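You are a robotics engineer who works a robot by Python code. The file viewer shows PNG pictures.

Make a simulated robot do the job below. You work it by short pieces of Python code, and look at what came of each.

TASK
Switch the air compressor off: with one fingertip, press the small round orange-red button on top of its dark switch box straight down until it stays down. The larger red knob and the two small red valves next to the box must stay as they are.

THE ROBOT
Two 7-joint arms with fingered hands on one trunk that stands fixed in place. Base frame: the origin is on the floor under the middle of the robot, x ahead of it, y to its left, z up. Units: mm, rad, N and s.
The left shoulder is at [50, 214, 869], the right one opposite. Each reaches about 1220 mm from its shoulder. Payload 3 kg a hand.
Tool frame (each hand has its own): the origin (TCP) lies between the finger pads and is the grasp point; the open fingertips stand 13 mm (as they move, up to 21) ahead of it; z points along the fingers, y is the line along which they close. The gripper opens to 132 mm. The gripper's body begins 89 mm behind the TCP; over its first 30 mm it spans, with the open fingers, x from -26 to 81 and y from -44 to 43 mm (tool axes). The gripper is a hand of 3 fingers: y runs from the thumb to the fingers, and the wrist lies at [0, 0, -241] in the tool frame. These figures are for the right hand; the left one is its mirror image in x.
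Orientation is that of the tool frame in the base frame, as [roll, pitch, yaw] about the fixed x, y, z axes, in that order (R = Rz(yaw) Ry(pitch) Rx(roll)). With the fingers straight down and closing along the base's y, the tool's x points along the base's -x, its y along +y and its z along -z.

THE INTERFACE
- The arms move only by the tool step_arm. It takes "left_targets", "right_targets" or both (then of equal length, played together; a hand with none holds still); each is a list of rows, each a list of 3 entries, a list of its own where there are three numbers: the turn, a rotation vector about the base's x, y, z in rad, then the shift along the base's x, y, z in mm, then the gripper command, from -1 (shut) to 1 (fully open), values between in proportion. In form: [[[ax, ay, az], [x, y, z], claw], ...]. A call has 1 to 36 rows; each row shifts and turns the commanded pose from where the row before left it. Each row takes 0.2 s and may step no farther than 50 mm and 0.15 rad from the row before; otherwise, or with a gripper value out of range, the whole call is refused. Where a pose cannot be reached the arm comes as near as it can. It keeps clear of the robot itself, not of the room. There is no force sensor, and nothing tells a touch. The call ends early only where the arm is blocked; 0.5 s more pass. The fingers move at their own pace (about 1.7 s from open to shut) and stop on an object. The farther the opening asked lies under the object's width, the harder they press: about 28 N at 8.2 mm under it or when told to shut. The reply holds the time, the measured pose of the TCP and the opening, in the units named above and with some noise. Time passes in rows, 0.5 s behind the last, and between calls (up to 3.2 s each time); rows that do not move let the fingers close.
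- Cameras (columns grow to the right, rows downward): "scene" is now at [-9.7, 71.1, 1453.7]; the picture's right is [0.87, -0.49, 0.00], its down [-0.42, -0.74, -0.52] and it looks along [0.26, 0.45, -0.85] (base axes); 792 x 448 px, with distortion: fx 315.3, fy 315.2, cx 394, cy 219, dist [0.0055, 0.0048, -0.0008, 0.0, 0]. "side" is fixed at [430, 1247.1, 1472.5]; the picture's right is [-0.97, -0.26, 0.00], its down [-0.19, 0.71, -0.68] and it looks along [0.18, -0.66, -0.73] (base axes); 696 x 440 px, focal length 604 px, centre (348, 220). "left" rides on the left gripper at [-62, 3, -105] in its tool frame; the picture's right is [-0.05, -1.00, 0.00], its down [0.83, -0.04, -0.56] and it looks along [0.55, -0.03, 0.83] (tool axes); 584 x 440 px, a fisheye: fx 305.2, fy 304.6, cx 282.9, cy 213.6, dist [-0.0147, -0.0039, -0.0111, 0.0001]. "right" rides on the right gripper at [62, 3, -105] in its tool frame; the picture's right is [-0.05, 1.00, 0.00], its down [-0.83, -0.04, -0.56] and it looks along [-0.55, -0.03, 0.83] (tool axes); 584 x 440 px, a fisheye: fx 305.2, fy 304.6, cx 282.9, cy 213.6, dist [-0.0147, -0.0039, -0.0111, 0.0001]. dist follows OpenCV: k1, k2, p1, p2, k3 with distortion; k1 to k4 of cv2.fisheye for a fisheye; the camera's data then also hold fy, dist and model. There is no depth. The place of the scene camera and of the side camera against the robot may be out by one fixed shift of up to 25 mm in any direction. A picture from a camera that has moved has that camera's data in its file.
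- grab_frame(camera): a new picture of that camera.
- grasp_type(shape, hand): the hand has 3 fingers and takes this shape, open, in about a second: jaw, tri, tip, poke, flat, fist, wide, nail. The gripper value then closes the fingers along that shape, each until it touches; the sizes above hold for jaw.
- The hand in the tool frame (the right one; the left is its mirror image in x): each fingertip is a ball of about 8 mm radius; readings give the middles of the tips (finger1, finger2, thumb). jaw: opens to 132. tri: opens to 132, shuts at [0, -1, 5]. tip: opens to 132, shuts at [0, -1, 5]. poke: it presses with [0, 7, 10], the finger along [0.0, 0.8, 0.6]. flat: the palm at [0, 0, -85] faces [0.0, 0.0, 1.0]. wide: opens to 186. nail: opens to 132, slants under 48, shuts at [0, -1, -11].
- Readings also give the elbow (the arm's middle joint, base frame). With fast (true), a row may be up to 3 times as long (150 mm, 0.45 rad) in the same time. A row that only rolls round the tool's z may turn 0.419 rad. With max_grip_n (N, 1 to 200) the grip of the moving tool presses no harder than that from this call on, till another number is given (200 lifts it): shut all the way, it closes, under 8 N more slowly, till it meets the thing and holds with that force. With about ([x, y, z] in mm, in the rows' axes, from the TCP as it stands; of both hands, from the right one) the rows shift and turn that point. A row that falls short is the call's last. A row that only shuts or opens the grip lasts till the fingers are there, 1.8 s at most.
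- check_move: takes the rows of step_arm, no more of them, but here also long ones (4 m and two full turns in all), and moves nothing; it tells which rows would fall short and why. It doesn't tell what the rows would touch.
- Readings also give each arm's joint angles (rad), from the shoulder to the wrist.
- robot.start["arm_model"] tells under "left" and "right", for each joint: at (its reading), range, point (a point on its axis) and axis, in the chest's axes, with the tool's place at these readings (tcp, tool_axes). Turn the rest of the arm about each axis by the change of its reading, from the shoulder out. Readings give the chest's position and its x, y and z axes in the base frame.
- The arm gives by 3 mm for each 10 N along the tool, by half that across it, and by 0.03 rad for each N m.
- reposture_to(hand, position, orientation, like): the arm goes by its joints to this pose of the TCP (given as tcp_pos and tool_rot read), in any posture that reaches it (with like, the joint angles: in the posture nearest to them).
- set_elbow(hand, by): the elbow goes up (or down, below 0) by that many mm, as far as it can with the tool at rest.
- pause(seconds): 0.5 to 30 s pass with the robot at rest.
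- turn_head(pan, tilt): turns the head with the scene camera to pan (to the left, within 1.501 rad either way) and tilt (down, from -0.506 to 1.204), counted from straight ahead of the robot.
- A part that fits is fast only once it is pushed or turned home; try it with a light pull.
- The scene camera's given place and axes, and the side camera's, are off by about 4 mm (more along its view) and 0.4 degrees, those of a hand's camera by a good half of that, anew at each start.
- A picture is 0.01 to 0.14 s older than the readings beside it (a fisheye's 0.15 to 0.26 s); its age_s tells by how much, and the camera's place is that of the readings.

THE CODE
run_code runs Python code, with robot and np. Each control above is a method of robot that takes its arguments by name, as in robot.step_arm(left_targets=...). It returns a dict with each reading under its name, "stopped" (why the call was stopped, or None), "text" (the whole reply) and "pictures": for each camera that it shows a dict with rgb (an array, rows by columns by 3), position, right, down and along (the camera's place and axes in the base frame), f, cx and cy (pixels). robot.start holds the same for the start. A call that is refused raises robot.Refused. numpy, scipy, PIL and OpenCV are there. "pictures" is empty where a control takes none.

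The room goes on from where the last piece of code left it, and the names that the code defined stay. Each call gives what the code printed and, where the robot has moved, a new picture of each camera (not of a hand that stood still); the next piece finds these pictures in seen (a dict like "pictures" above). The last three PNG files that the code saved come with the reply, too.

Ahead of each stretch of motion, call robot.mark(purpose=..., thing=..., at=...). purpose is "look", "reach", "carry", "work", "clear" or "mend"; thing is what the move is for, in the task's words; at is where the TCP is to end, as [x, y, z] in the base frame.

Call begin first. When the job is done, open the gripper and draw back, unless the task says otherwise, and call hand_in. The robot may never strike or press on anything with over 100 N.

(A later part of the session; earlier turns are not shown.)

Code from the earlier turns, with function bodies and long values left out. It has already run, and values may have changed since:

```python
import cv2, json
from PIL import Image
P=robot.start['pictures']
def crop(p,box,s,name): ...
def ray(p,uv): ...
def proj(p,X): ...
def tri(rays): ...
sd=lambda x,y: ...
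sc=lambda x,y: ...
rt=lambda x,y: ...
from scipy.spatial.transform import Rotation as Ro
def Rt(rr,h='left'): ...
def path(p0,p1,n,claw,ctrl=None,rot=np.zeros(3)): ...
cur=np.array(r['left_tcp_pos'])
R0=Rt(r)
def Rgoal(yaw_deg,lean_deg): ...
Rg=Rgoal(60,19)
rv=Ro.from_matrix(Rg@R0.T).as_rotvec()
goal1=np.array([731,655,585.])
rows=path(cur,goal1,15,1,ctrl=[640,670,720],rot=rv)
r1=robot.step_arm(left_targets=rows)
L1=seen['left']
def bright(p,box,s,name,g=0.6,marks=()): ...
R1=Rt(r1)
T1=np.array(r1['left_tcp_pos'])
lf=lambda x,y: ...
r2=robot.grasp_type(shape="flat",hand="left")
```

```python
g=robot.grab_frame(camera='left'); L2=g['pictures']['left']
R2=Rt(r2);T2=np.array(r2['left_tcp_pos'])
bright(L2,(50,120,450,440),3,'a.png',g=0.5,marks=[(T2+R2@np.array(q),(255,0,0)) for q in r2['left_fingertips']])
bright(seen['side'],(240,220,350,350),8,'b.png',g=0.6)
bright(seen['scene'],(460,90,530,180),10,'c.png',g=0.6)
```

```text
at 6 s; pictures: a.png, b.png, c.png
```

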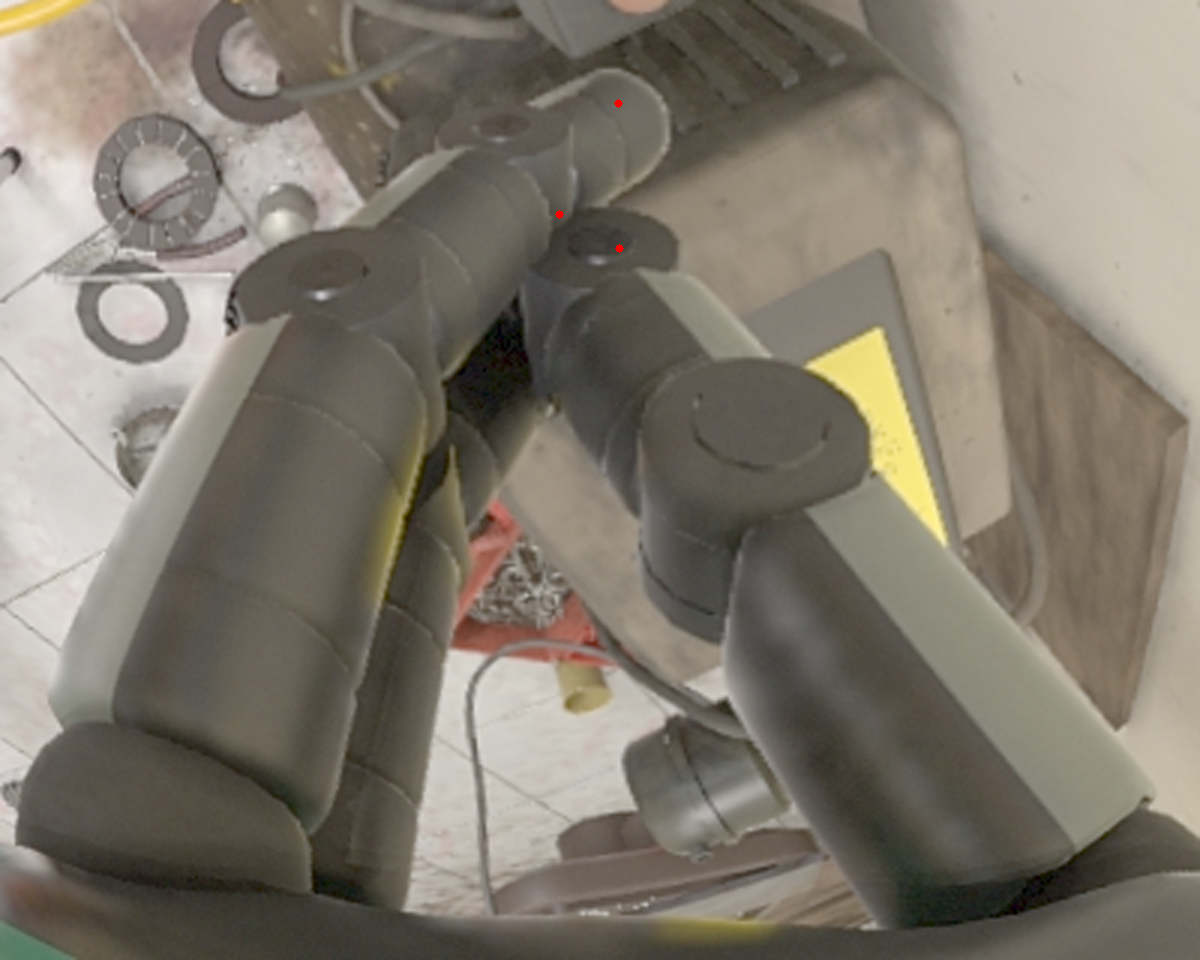

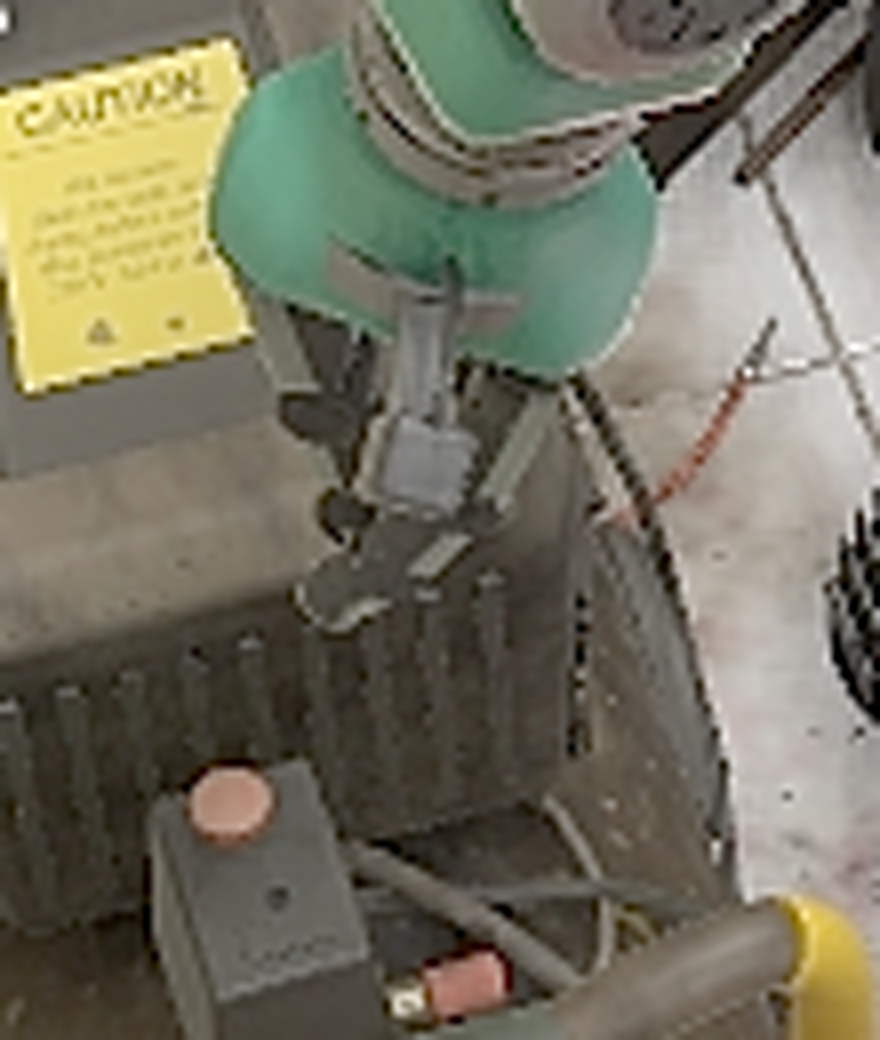

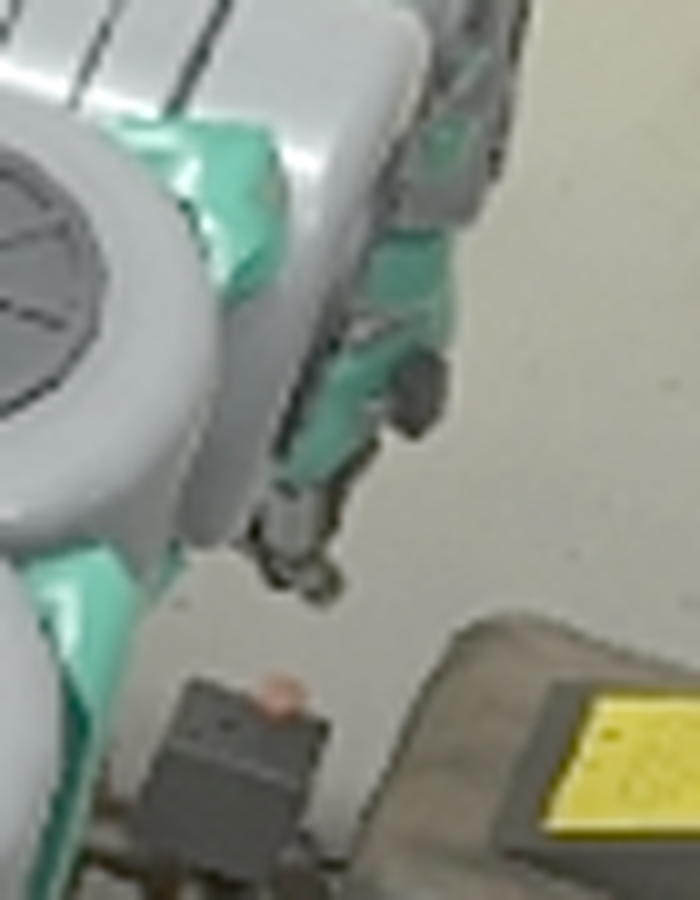

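```python
r3=robot.pause(seconds=1.0)
for k in ('time','left_tcp_pos','left_tool_rot','left_grip_width','left_fingertips'): print(k,r3[k])
```

```text
time 7.0
left_tcp_pos [731.4, 655.1, 586.0]
left_tool_rot [-2.811, 0.002, -1.371]
left_grip_width 0.0
left_fingertips [[-11.8, 15.4, 16.0], [12.7, 12.4, 15.3], [0.7, 19.4, 2.0]]
at 7 s; pictures: scene, left, side
```

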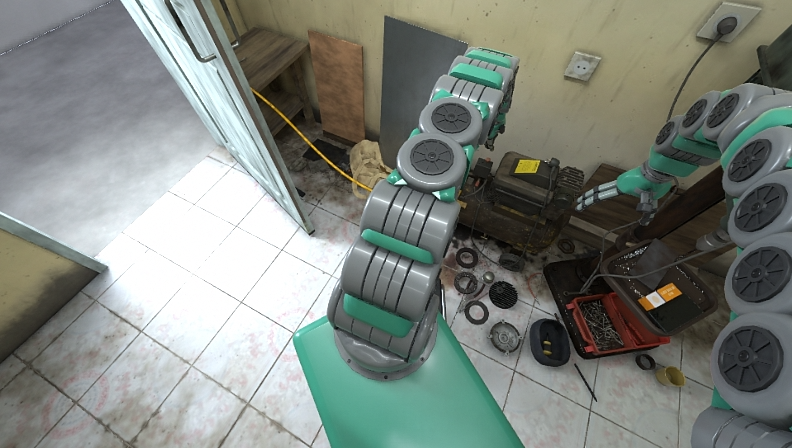

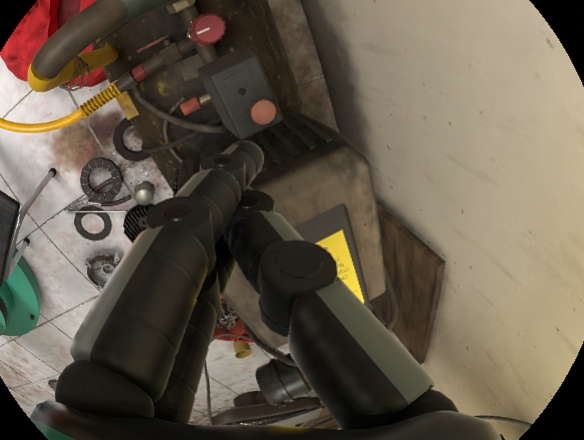

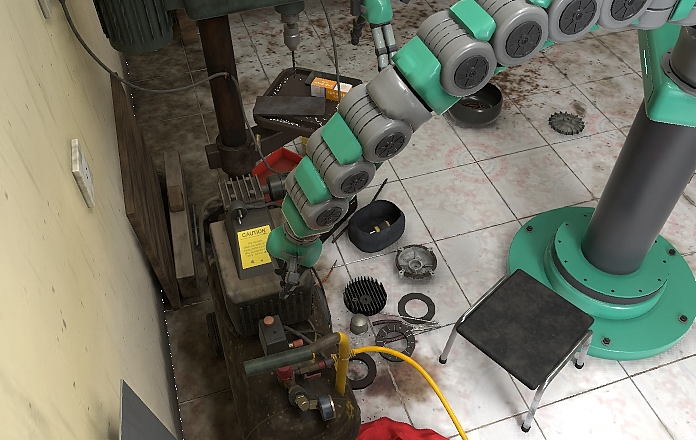

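```python
robot.mark(purpose="mend",thing="thumb caught between the fingers; free one fingertip for the button",at=goal1.tolist())
r4=robot.grasp_type(shape="jaw",hand="left")
for k in ('time','left_tcp_pos','left_tool_rot','left_grip_width','left_fingertips'): print(k,r4[k])
B=np.array([753.2,664.3,472.2])
th=np.array([0,-42,4.])
for lean in (4,7,10,13):
    Rn=Rgoal(60,lean)
    tcp=B+[0,0,28]-Rn@th
    rows=path(goal1,tcp,8,0,rot=Ro.from_matrix(Rn@Rg.T).as_rotvec())
    c=robot.check_move(left_targets=rows+[[[0,0,0],[0,0,-15],0]]*4)
    print(lean,tcp,c['text'].split('\n')[0])
```

```text
time 7.9
left_tcp_pos [731.4, 655.1, 586.0]
left_tool_rot [-2.811, 0.002, -1.371]
left_grip_width 132.1
left_fingertips [[-12.0, 70.6, 7.2], [12.1, 72.5, 5.8], [-0.1, -71.7, 6.5]]
4 [711.85 656.   501.29] left hand would fall short: row 9, 10, 11, 12 (row 9: joint 2 at its end (1 is at the shoulder); short by 8.0 mm and 0.0 rad; no clear posture reaches the last pose from here; it does with the tool turned by [0.052, -0.262, 0.0] rad about the base axes)
7 [711.85 656.   499.08] left hand would fall short: row 11, 12 (row 11: joint 2 at its end (1 is at the shoulder); short by 12.0 mm and 0.0 rad; no clear posture reaches the last pose from here; it does with the tool turned by [0.052, -0.262, 0.0] rad about the base axes)
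10 [711.96 656.03 496.87] every row is in reach
13 [712.19 656.07 494.67] every row is in reach
at 8 s; pictures: scene, left, side
```

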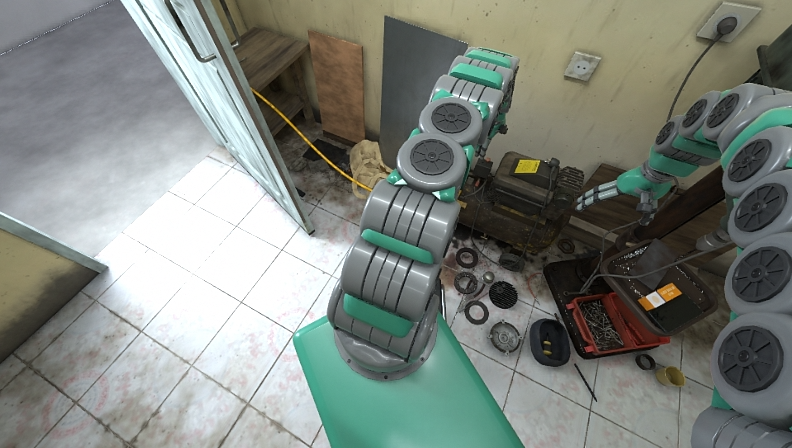

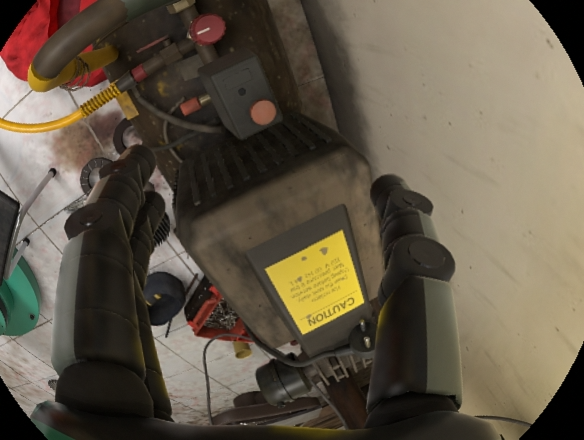

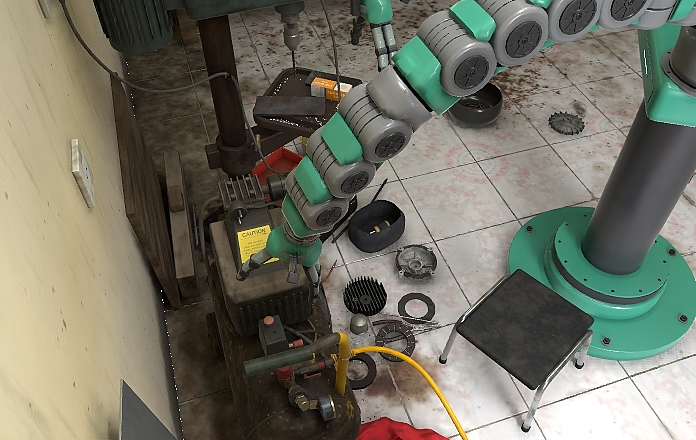

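```python
Rn=Rgoal(60,11)
goal2=B+[0,0,29]-Rn@th
rows=path(goal1,goal2,8,0,ctrl=[goal2[0],goal2[1],550],rot=Ro.from_matrix(Rn@Rg.T).as_rotvec())
robot.mark(purpose="reach",thing="orange-red button on the compressor's switch box",at=goal2.tolist())
r5=robot.step_arm(left_targets=rows)
for k in ('stopped','time','left_tcp_pos','left_tool_rot','left_grip_width','left_fingertips','left_joint angles'): print(k,r5[k])
print(goal2)
```

```text
stopped None
time 10.0
left_tcp_pos [713.2, 655.9, 496.5]
left_tool_rot [-2.946, 0.004, -1.373]
left_grip_width 66.0
left_fingertips [[-11.8, 39.9, 5.0], [12.3, 40.6, 5.5], [-0.5, -41.7, 3.4]]
left_joint angles [0.642, 0.579, -0.016, 0.093, 0.093, 0.283, 2.674]
[712.03 656.04 497.14]
at 10 s; pictures: scene, left, side
```

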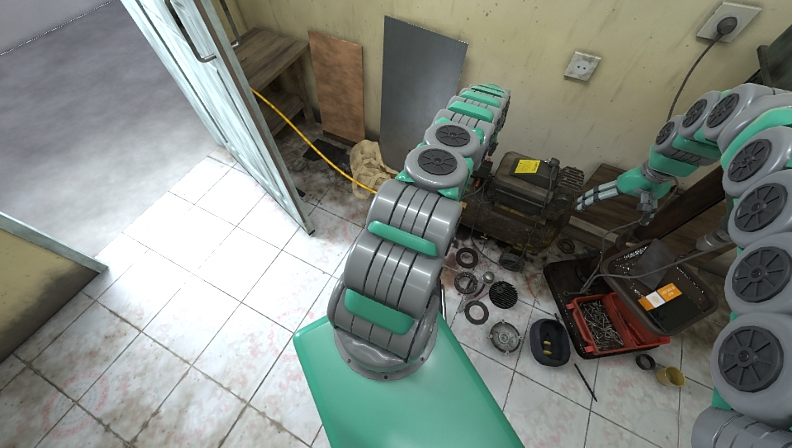

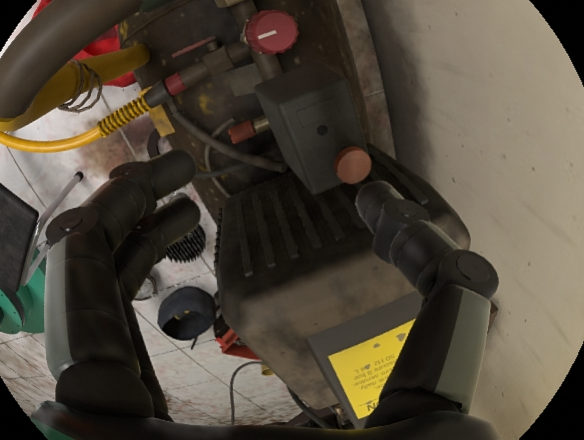

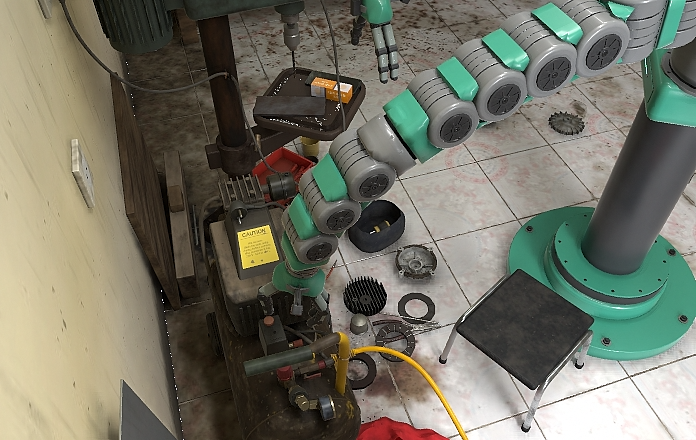

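```python
L5=robot.grab_frame(camera='left')['pictures']['left']; SD5=robot.grab_frame(camera='side')['pictures']['side']
R5=Rt(r5);T5=np.array(r5['left_tcp_pos'])
tip5=T5+R5@np.array(r5['left_fingertips'][2]); print('tip',tip5)
bright(L5,(250,60,430,240),6,'a.png',g=0.6,marks=[(B,(0,255,0)),(tip5,(255,0,0))])
bright(SD5,(235,270,335,380),9,'b.png',g=0.6)
def btn(p,c,rad=26,show=None):
    a=np.asarray(p['rgb']).astype(float)
    s=6;x0,y0=int(c[0]-rad),int(c[1]-rad)
    a=cv2.resize(a[y0:y0+2*rad,x0:x0+2*rad],None,fx=s,fy=s,interpolation=cv2.INTER_CUBIC)
    gch=a[...,1]; core=np.median(gch[rad*s-20:rad*s+20,rad*s-20:rad*s+20]); 
    red=a[...,0]-a[...,2]; rc=np.median(red[rad*s-20:rad*s+20,rad*s-20:rad*s+20])
    m=(red>0.5*rc).astype(np.uint8)
    cs,_=cv2.findContours(m,cv2.RETR_EXTERNAL,cv2.CHAIN_APPROX_NONE)
    cc=max(cs,key=cv2.contourArea); e=cv2.fitEllipse(cc)
    return (x0+(e[0][0]+.5)/s-.5,y0+(e[0][1]+.5)/s-.5),(e[1][0]/s,e[1][1]/s,e[2])
print(btn(L1,(263,111),20),btn(L5,(353,165)))
```

```text
tip [753.86 664.54 501.27]
((262.7409324645996, 110.87670135498047), (24.9942143758138, 26.333531697591145, 74.79824829101562)) ((352.5294901529948, 164.64618682861328), (35.83624521891276, 37.66731516520182, 42.28234100341797))
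at 10 s; pictures: a.png, b.png
```

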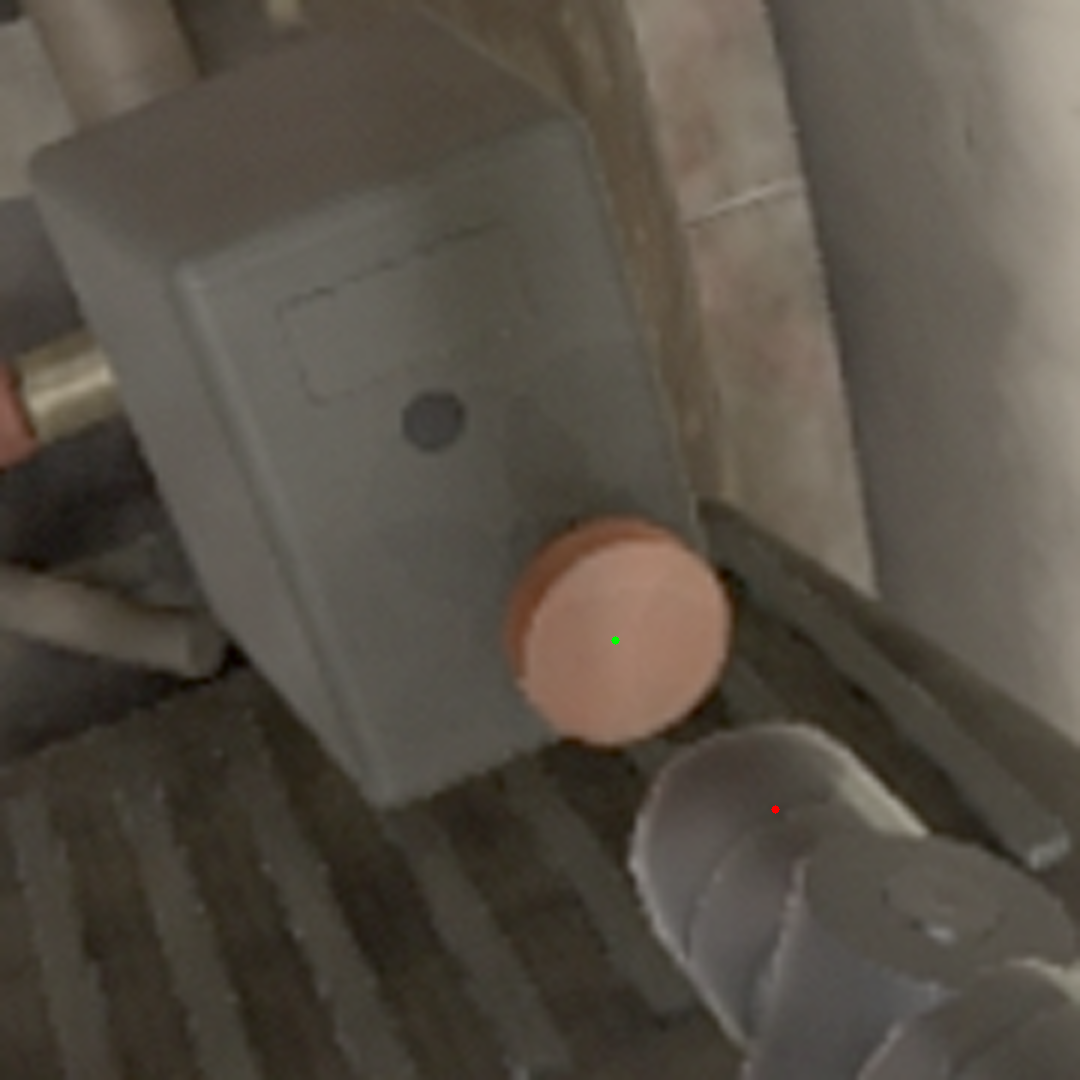

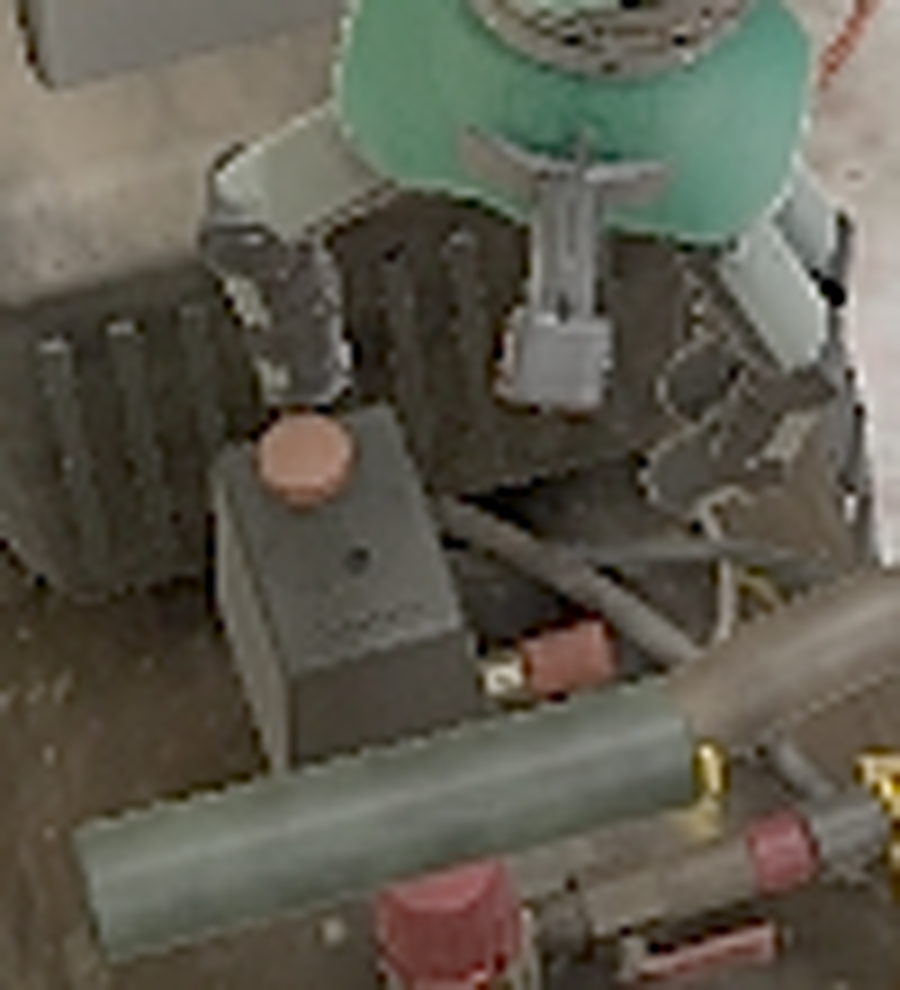

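```python
l5=lambda x,y:ray(L5,(250+x/6-.5,60+y/6-.5))
for n,a,b in [('button',(562,609),(627,638)),('hole',(432,487),(434,421)),('c near-robot/handle',(252,402),(183,270)),('c wall/handle',(518,275),(578,120)),('c robot/motor',(428,774),(388,806))]:
    print(n,tri([lf(*a),l5(*b)]))
print('button 3 views',tri([lf(562,609),l5(627,638),rt(391,760)]))
print('button L5+R',tri([l5(627,638),rt(391,760)]))
print('hole fixed',tri([sd(328,374),sc(398,343)]),'button fixed',tri([sd(293,298),sc(464,314)]))
# side camera relative check: tip vs button
s5=lambda x,y:(235+x/9-.5,270+y/9-.5)
print('side px button',s5(306,455),proj(SD5,B),' tip',s5(308,368),proj(SD5,tip5))
# tip as seen by the hand camera
o,d=l5(750,838); print('tip seen',o+d*np.linalg.norm(tip5-o),tip5)
# handle
print('grip start', tri([ray(L1,(131,4)),sd(548,495)]))
```

```text
button (array([752.59, 665.17, 474.49]), [0.4, 0.4])
hole (array([738.32, 674.9 , 454.68]), [0.4, 0.4])
c near-robot/handle (array([714.28, 682.32, 449.12]), [0.5, 0.5])
c wall/handle (array([743.45, 704.3 , 453.69]), [0.4, 0.4])
c robot/motor (array([746.15, 635.47, 453.32]), [0.7, 0.7])
button 3 views (array([753.48, 664.52, 472.22]), [0.4, 0.7, 0.3])
button L5+R (array([753.7 , 664.7 , 472.12]), [0.5, 0.5])
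hole fixed (array([734.8 , 665.03, 455.63]), [1.4, 1.4]) button fixed (array([753.53, 650.89, 478.11]), [3.6, 3.6])
side px button (268.5, 320.05555555555554) [265.06 325.31]  tip (268.72222222222223, 310.3888888888889) [263.16 316.93]
tip seen [752.59 662.08 501.49] [753.86 664.54 501.27]
grip start (array([647.23, 723.03, 511.35]), [7.2, 7.2])
at 10 s; pictures: none, as the robot has not moved
```

```python
dz=[4,8,7,5,4,3,2.5,1.5]
rows=[[[0,0,0],[0.3 if i<2 else 0,0.9 if i<2 else 0,-d],0] for i,d in enumerate(dz)]
goal3=goal2+np.sum([x[1] for x in rows],axis=0)
robot.mark(purpose="work",thing="press the orange-red button straight down",at=goal3.tolist())
r6=robot.step_arm(left_targets=rows)
for k in ('stopped','time','left_tcp_pos','left_tool_rot','left_grip_width','left_fingertips','left_joint angles'): print(k,r6[k])
R6=Rt(r6);T6=np.array(r6['left_tcp_pos']);tip6=T6+R6@np.array(r6['left_fingertips'][2])
print('cmd',goal3,'tip',tip6)
L6=robot.grab_frame(camera='left')['pictures']['left']; SD6=robot.grab_frame(camera='side')['pictures']['side']
bright(L6,(270,80,450,260),6,'a.png',g=0.6,marks=[(B,(0,255,0)),(tip6,(255,0,0))])
bright(SD6,(235,270,335,380),9,'b.png',g=0.6)
```

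```text
stopped None
time 12.1
left_tcp_pos [714.8, 659.5, 465.7]
left_tool_rot [-2.932, 0.005, -1.373]
left_grip_width 64.2
left_fingertips [[-11.8, 39.9, 5.0], [12.3, 40.6, 5.5], [0.0, -41.1, 4.4]]
left_joint angles [0.635, 0.613, -0.009, 0.065, 0.101, 0.286, 2.66]
cmd [712.63 657.84 462.14] tip [755.12 667.56 469.95]
at 12 s; pictures: scene, left, side, a.png, b.png
```

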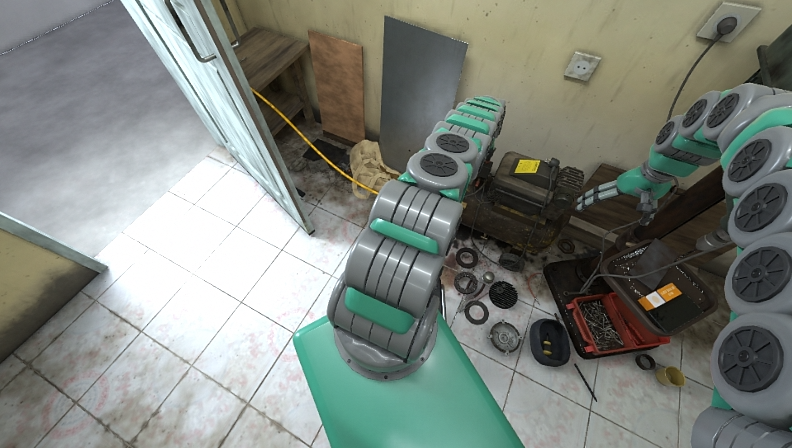

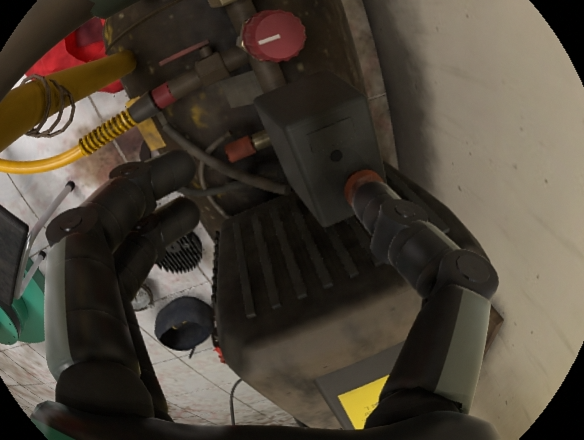

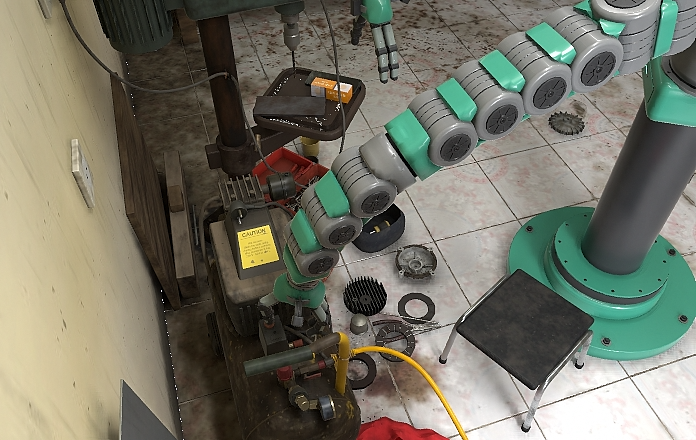

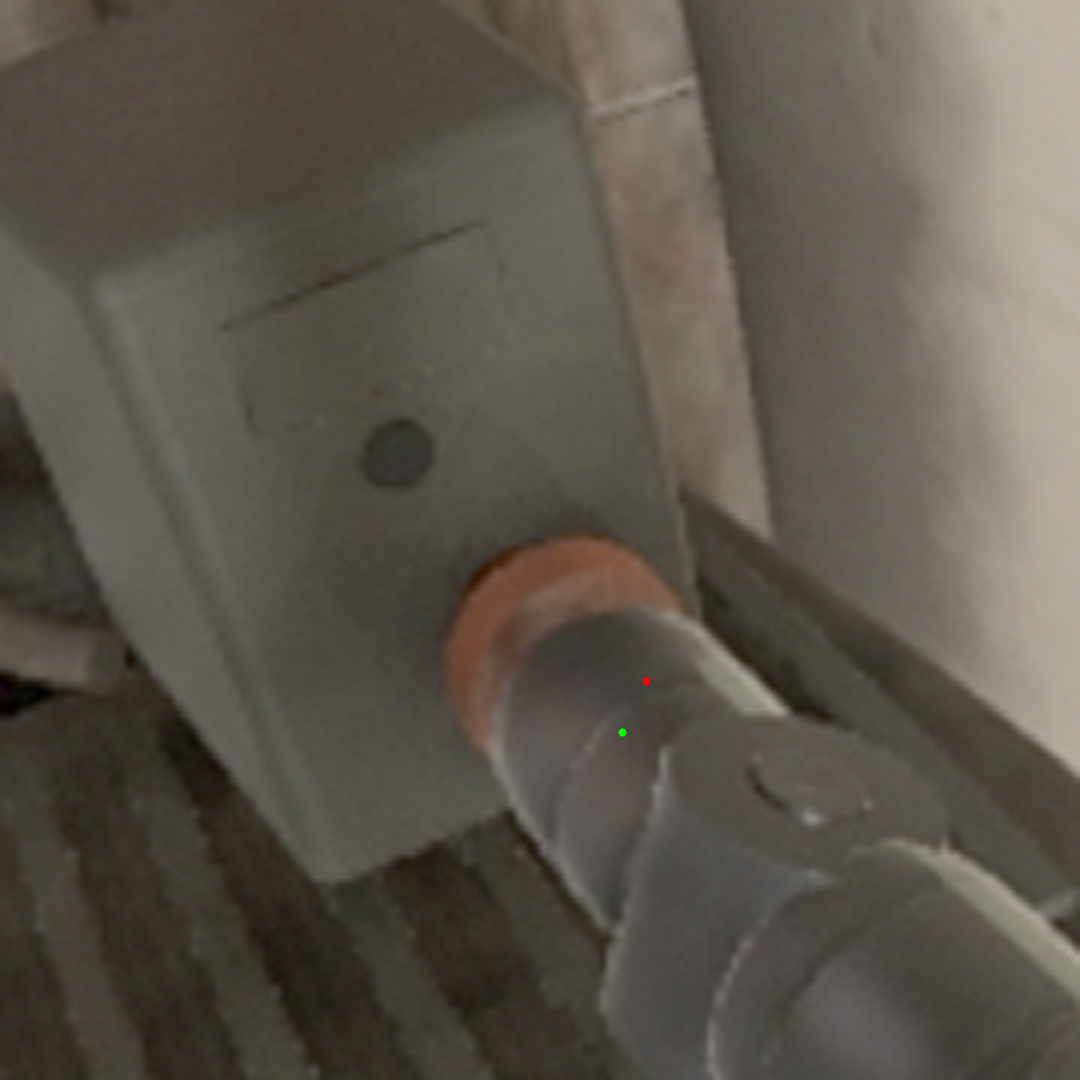

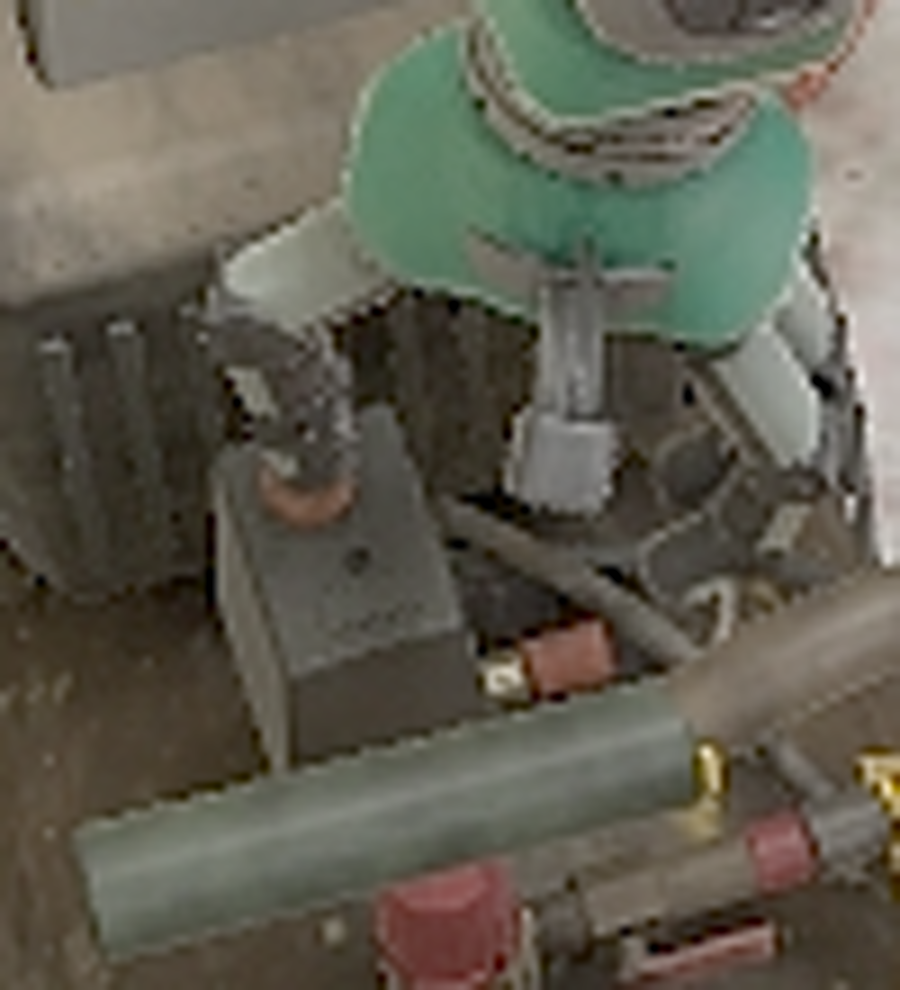

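```python
rows=[[[0,0,0],[0,0,-2],0]]*2
goal4=goal3+[0,0,-4]
robot.mark(purpose="work",thing="press the orange-red button straight down",at=goal4.tolist())
r7=robot.step_arm(left_targets=rows)
for k in ('stopped','time','left_tcp_pos','left_tool_rot','left_grip_width','left_fingertips','left_joint angles'): print(k,r7[k])
R7=Rt(r7);T7=np.array(r7['left_tcp_pos']);tip7=T7+R7@np.array(r7['left_fingertips'][2])
print('cmd',goal4,'tip',tip7)
L7=robot.grab_frame(camera='left')['pictures']['left']; SD7=robot.grab_frame(camera='side')['pictures']['side']
def tile(ps,box,s,name,g=0.6):
    out=[]
    for p in ps:
        a=np.asarray(p['rgb']).astype(float)[box[1]:box[3],box[0]:box[2]]
        out.append(cv2.resize((255*(a/255)**g).astype(np.uint8),None,fx=s,fy=s,interpolation=cv2.INTER_CUBIC))
    Image.fromarray(np.hstack(out)).save(name)
tile([L6,L7],(315,135,405,235),7,'a.png')
tile([SD5,SD6,SD7],(254,305,290,350),12,'b.png')
```

```text
stopped None
time 12.9
left_tcp_pos [715.4, 658.9, 466.3]
left_tool_rot [-2.921, 0.004, -1.373]
left_grip_width 66.0
left_fingertips [[-11.8, 39.9, 5.0], [12.3, 40.6, 5.5], [0.1, -41.6, 4.4]]
left_joint angles [0.641, 0.609, -0.01, 0.072, 0.108, 0.276, 2.651]
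cmd [712.63 657.84 458.14] tip [756.17 666.95 471.11]
at 13 s; pictures: scene, side, a.png, b.png
```

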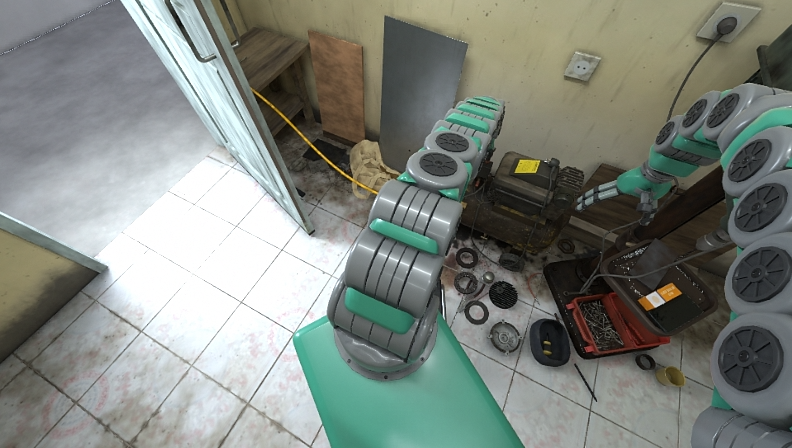

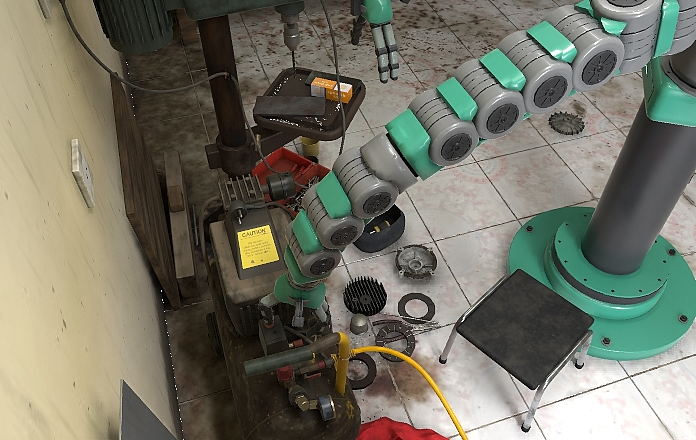

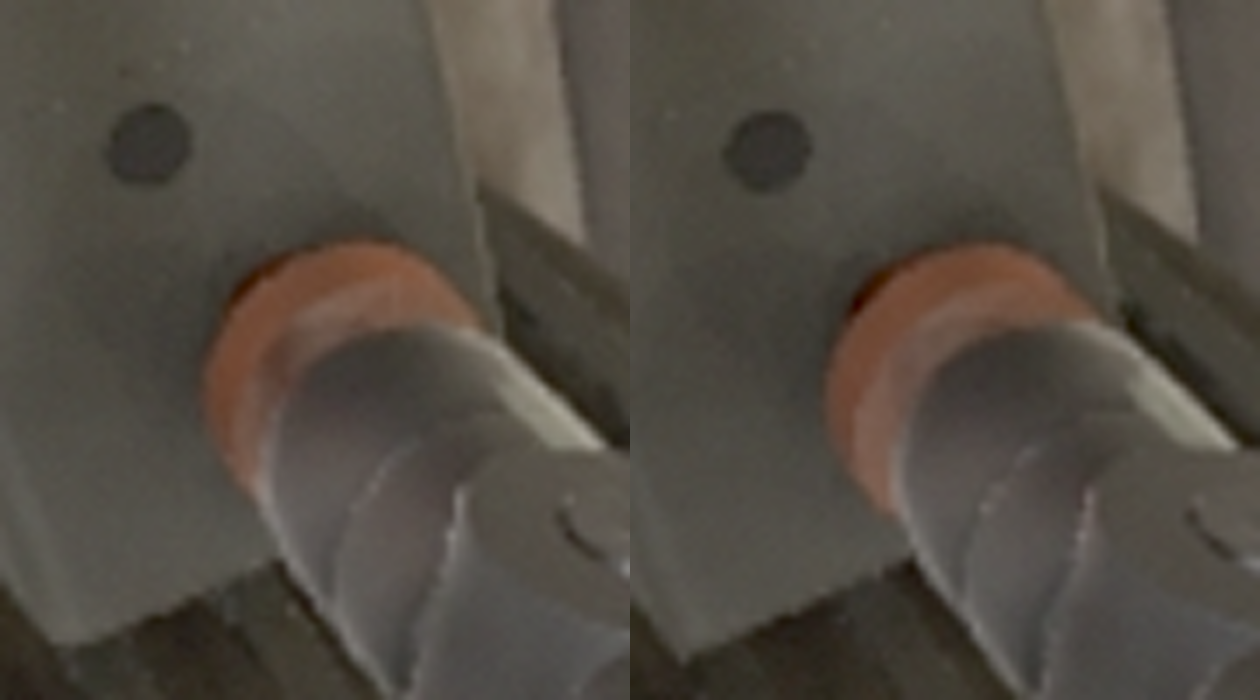

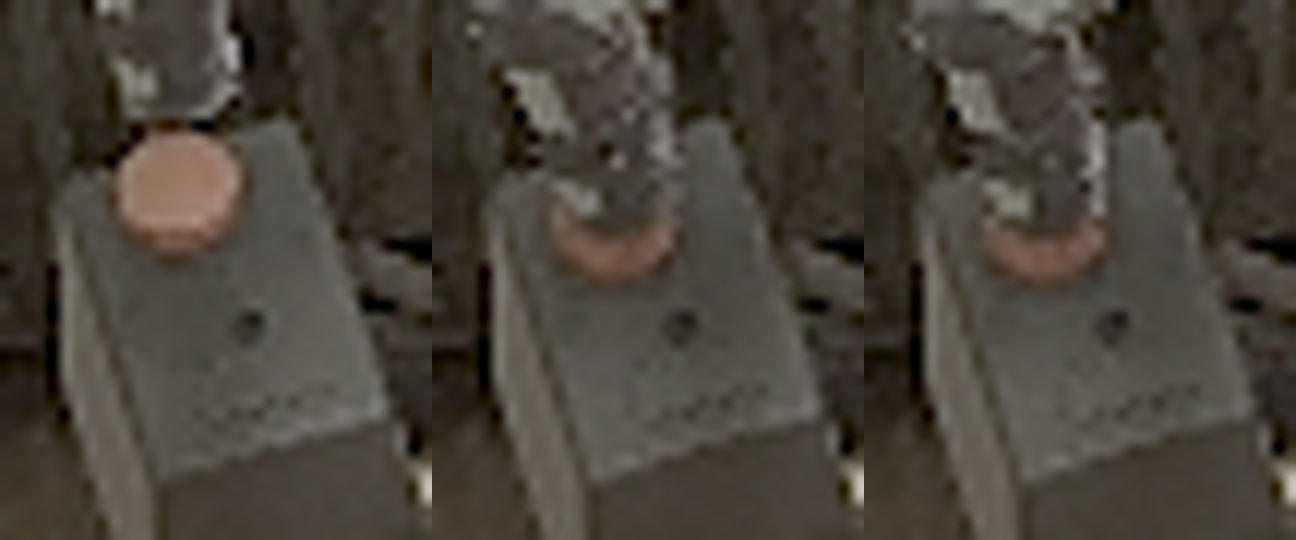

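```python
goal5=np.array([680,652,640.])
rows=path(goal4,goal5,10,1,ctrl=[goal4[0],goal4[1],620])
for i in range(3): rows[i][2]=0
robot.mark(purpose="clear",thing="orange-red button on the compressor's switch box",at=goal5.tolist())
r8=robot.step_arm(left_targets=rows)
for k in ('stopped','time','left_tcp_pos','left_tool_rot','left_grip_width'): print(k,r8[k])
L8=robot.grab_frame(camera='left')['pictures']['left']; SD8=robot.grab_frame(camera='side')['pictures']['side']; SC8=robot.grab_frame(camera='scene')['pictures']['scene']
tile([P['side'],SD7,SD8],(254,305,290,350),12,'a.png')
tile([P['side'],SD8],(240,300,350,420),6,'b.png')
c=proj(L8,B); print(c)
x,y=int(c[0]),int(c[1])
bright(L8,(x-90,max(0,y-100),x+40,y+35),7,'c.png',g=0.7,marks=[(B,(0,255,0)),(B-[0,0,8.5],(0,0,255))])
print('side button before',btn(P['side'],(268,320),9),'after',btn(SD8,(269,323),9), 'px per mm',proj(SD8,B-[0,0,1])-proj(SD8,B))
```

```text
stopped None
time 15.2
left_tcp_pos [682.0, 651.0, 639.4]
left_tool_rot [-2.949, 0.001, -1.371]
left_grip_width 130.9
[325.54 105.56]
side button before ((268.45060602823895, 320.20306905110675), (9.16724713643392, 10.297527313232422, 76.99578857421875)) after ((268.7728735605876, 322.5956350962321), (9.373705546061197, 10.103724797566732, 67.93061065673828)) px per mm [0.05 0.28]
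at 15 s; pictures: scene, left, side, a.png, b.png, c.png
```

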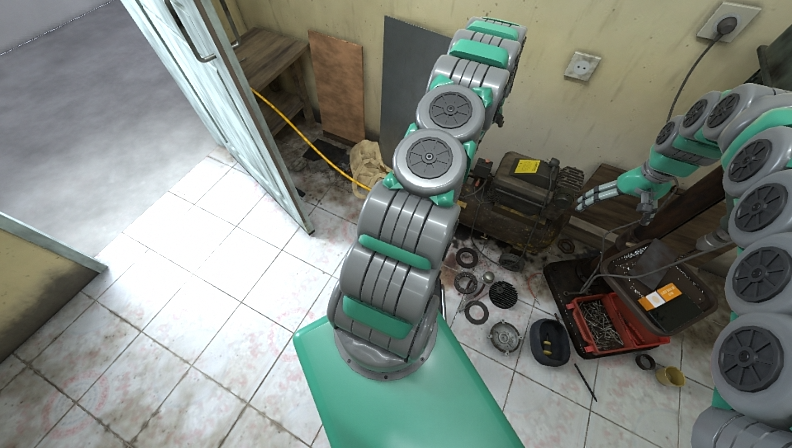

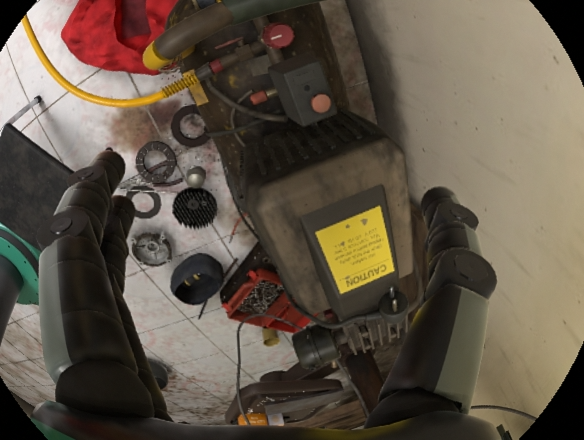

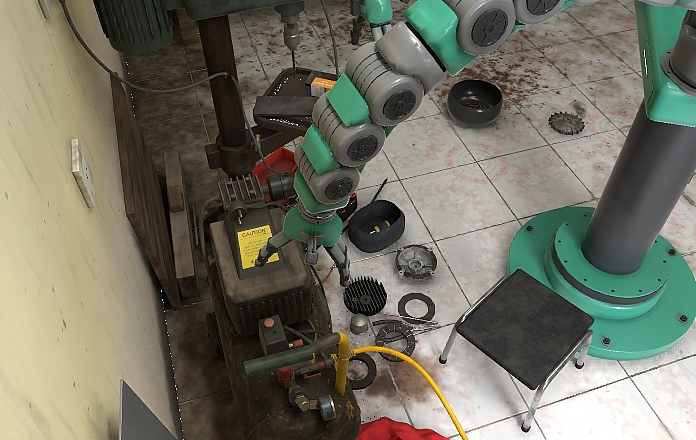

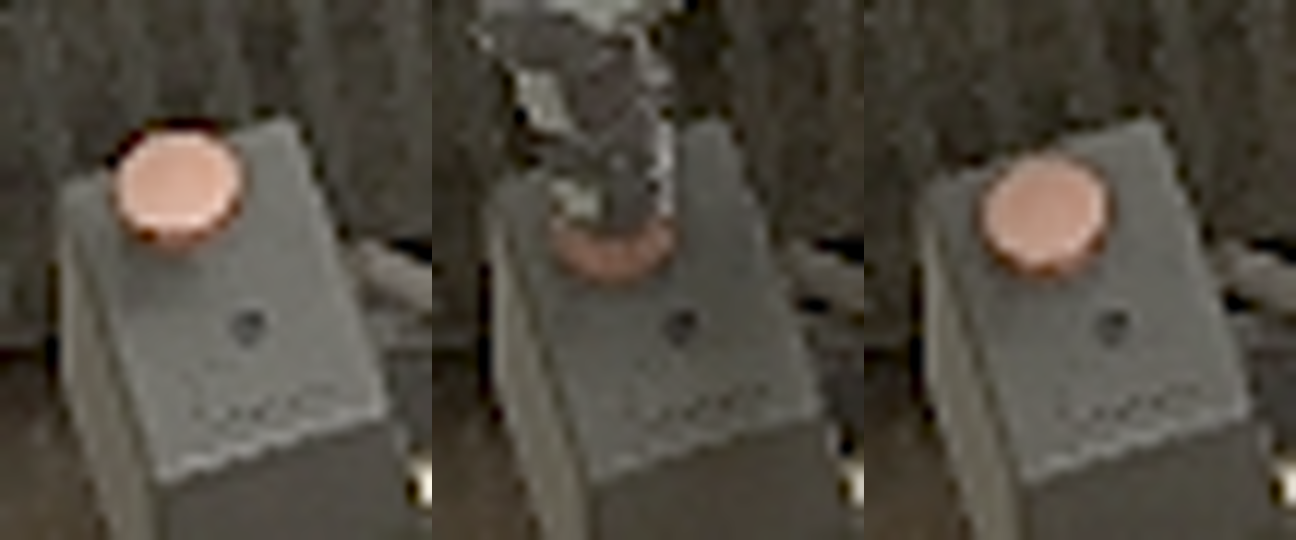

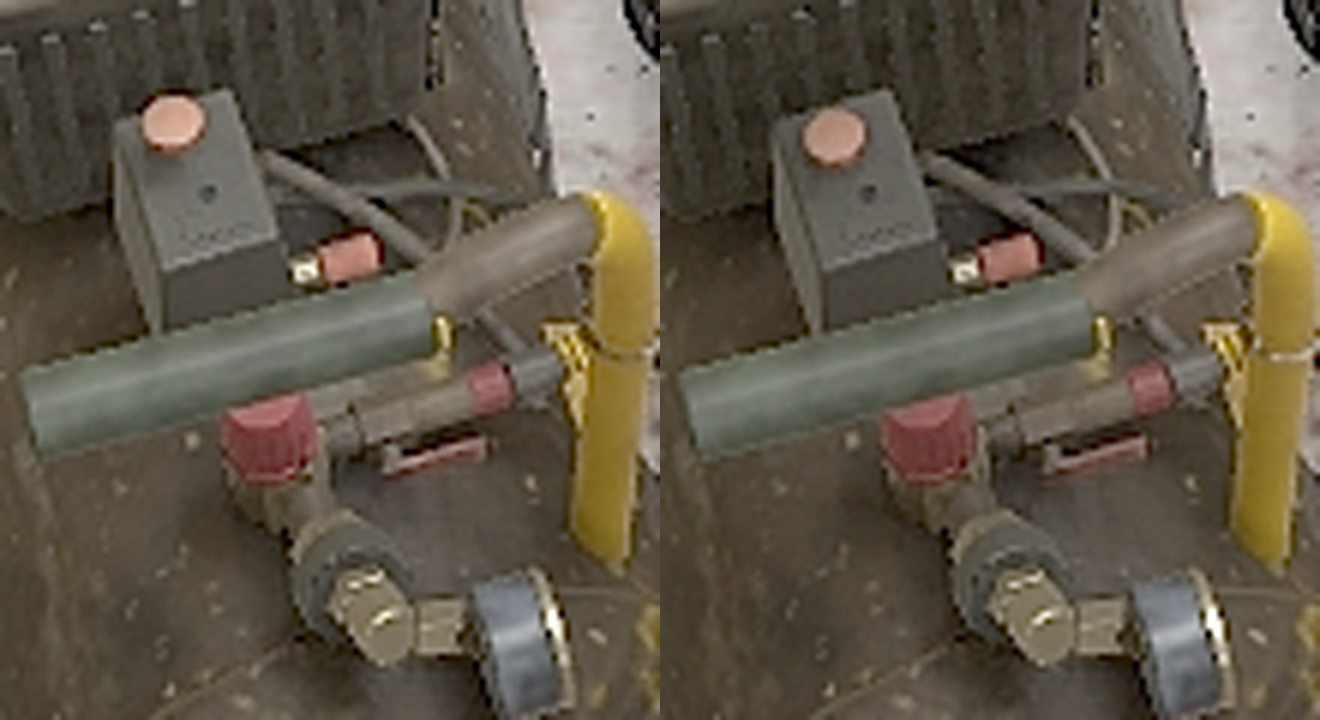

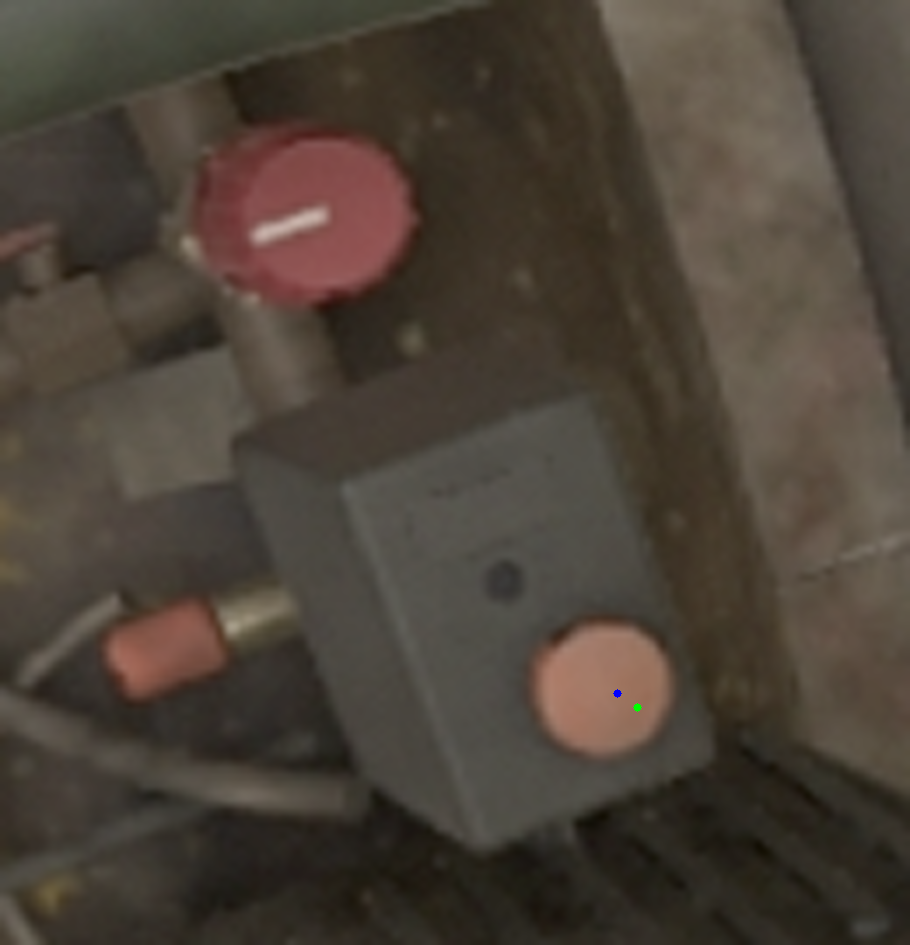

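Request:
hand_in()

```text
Handed in.
```

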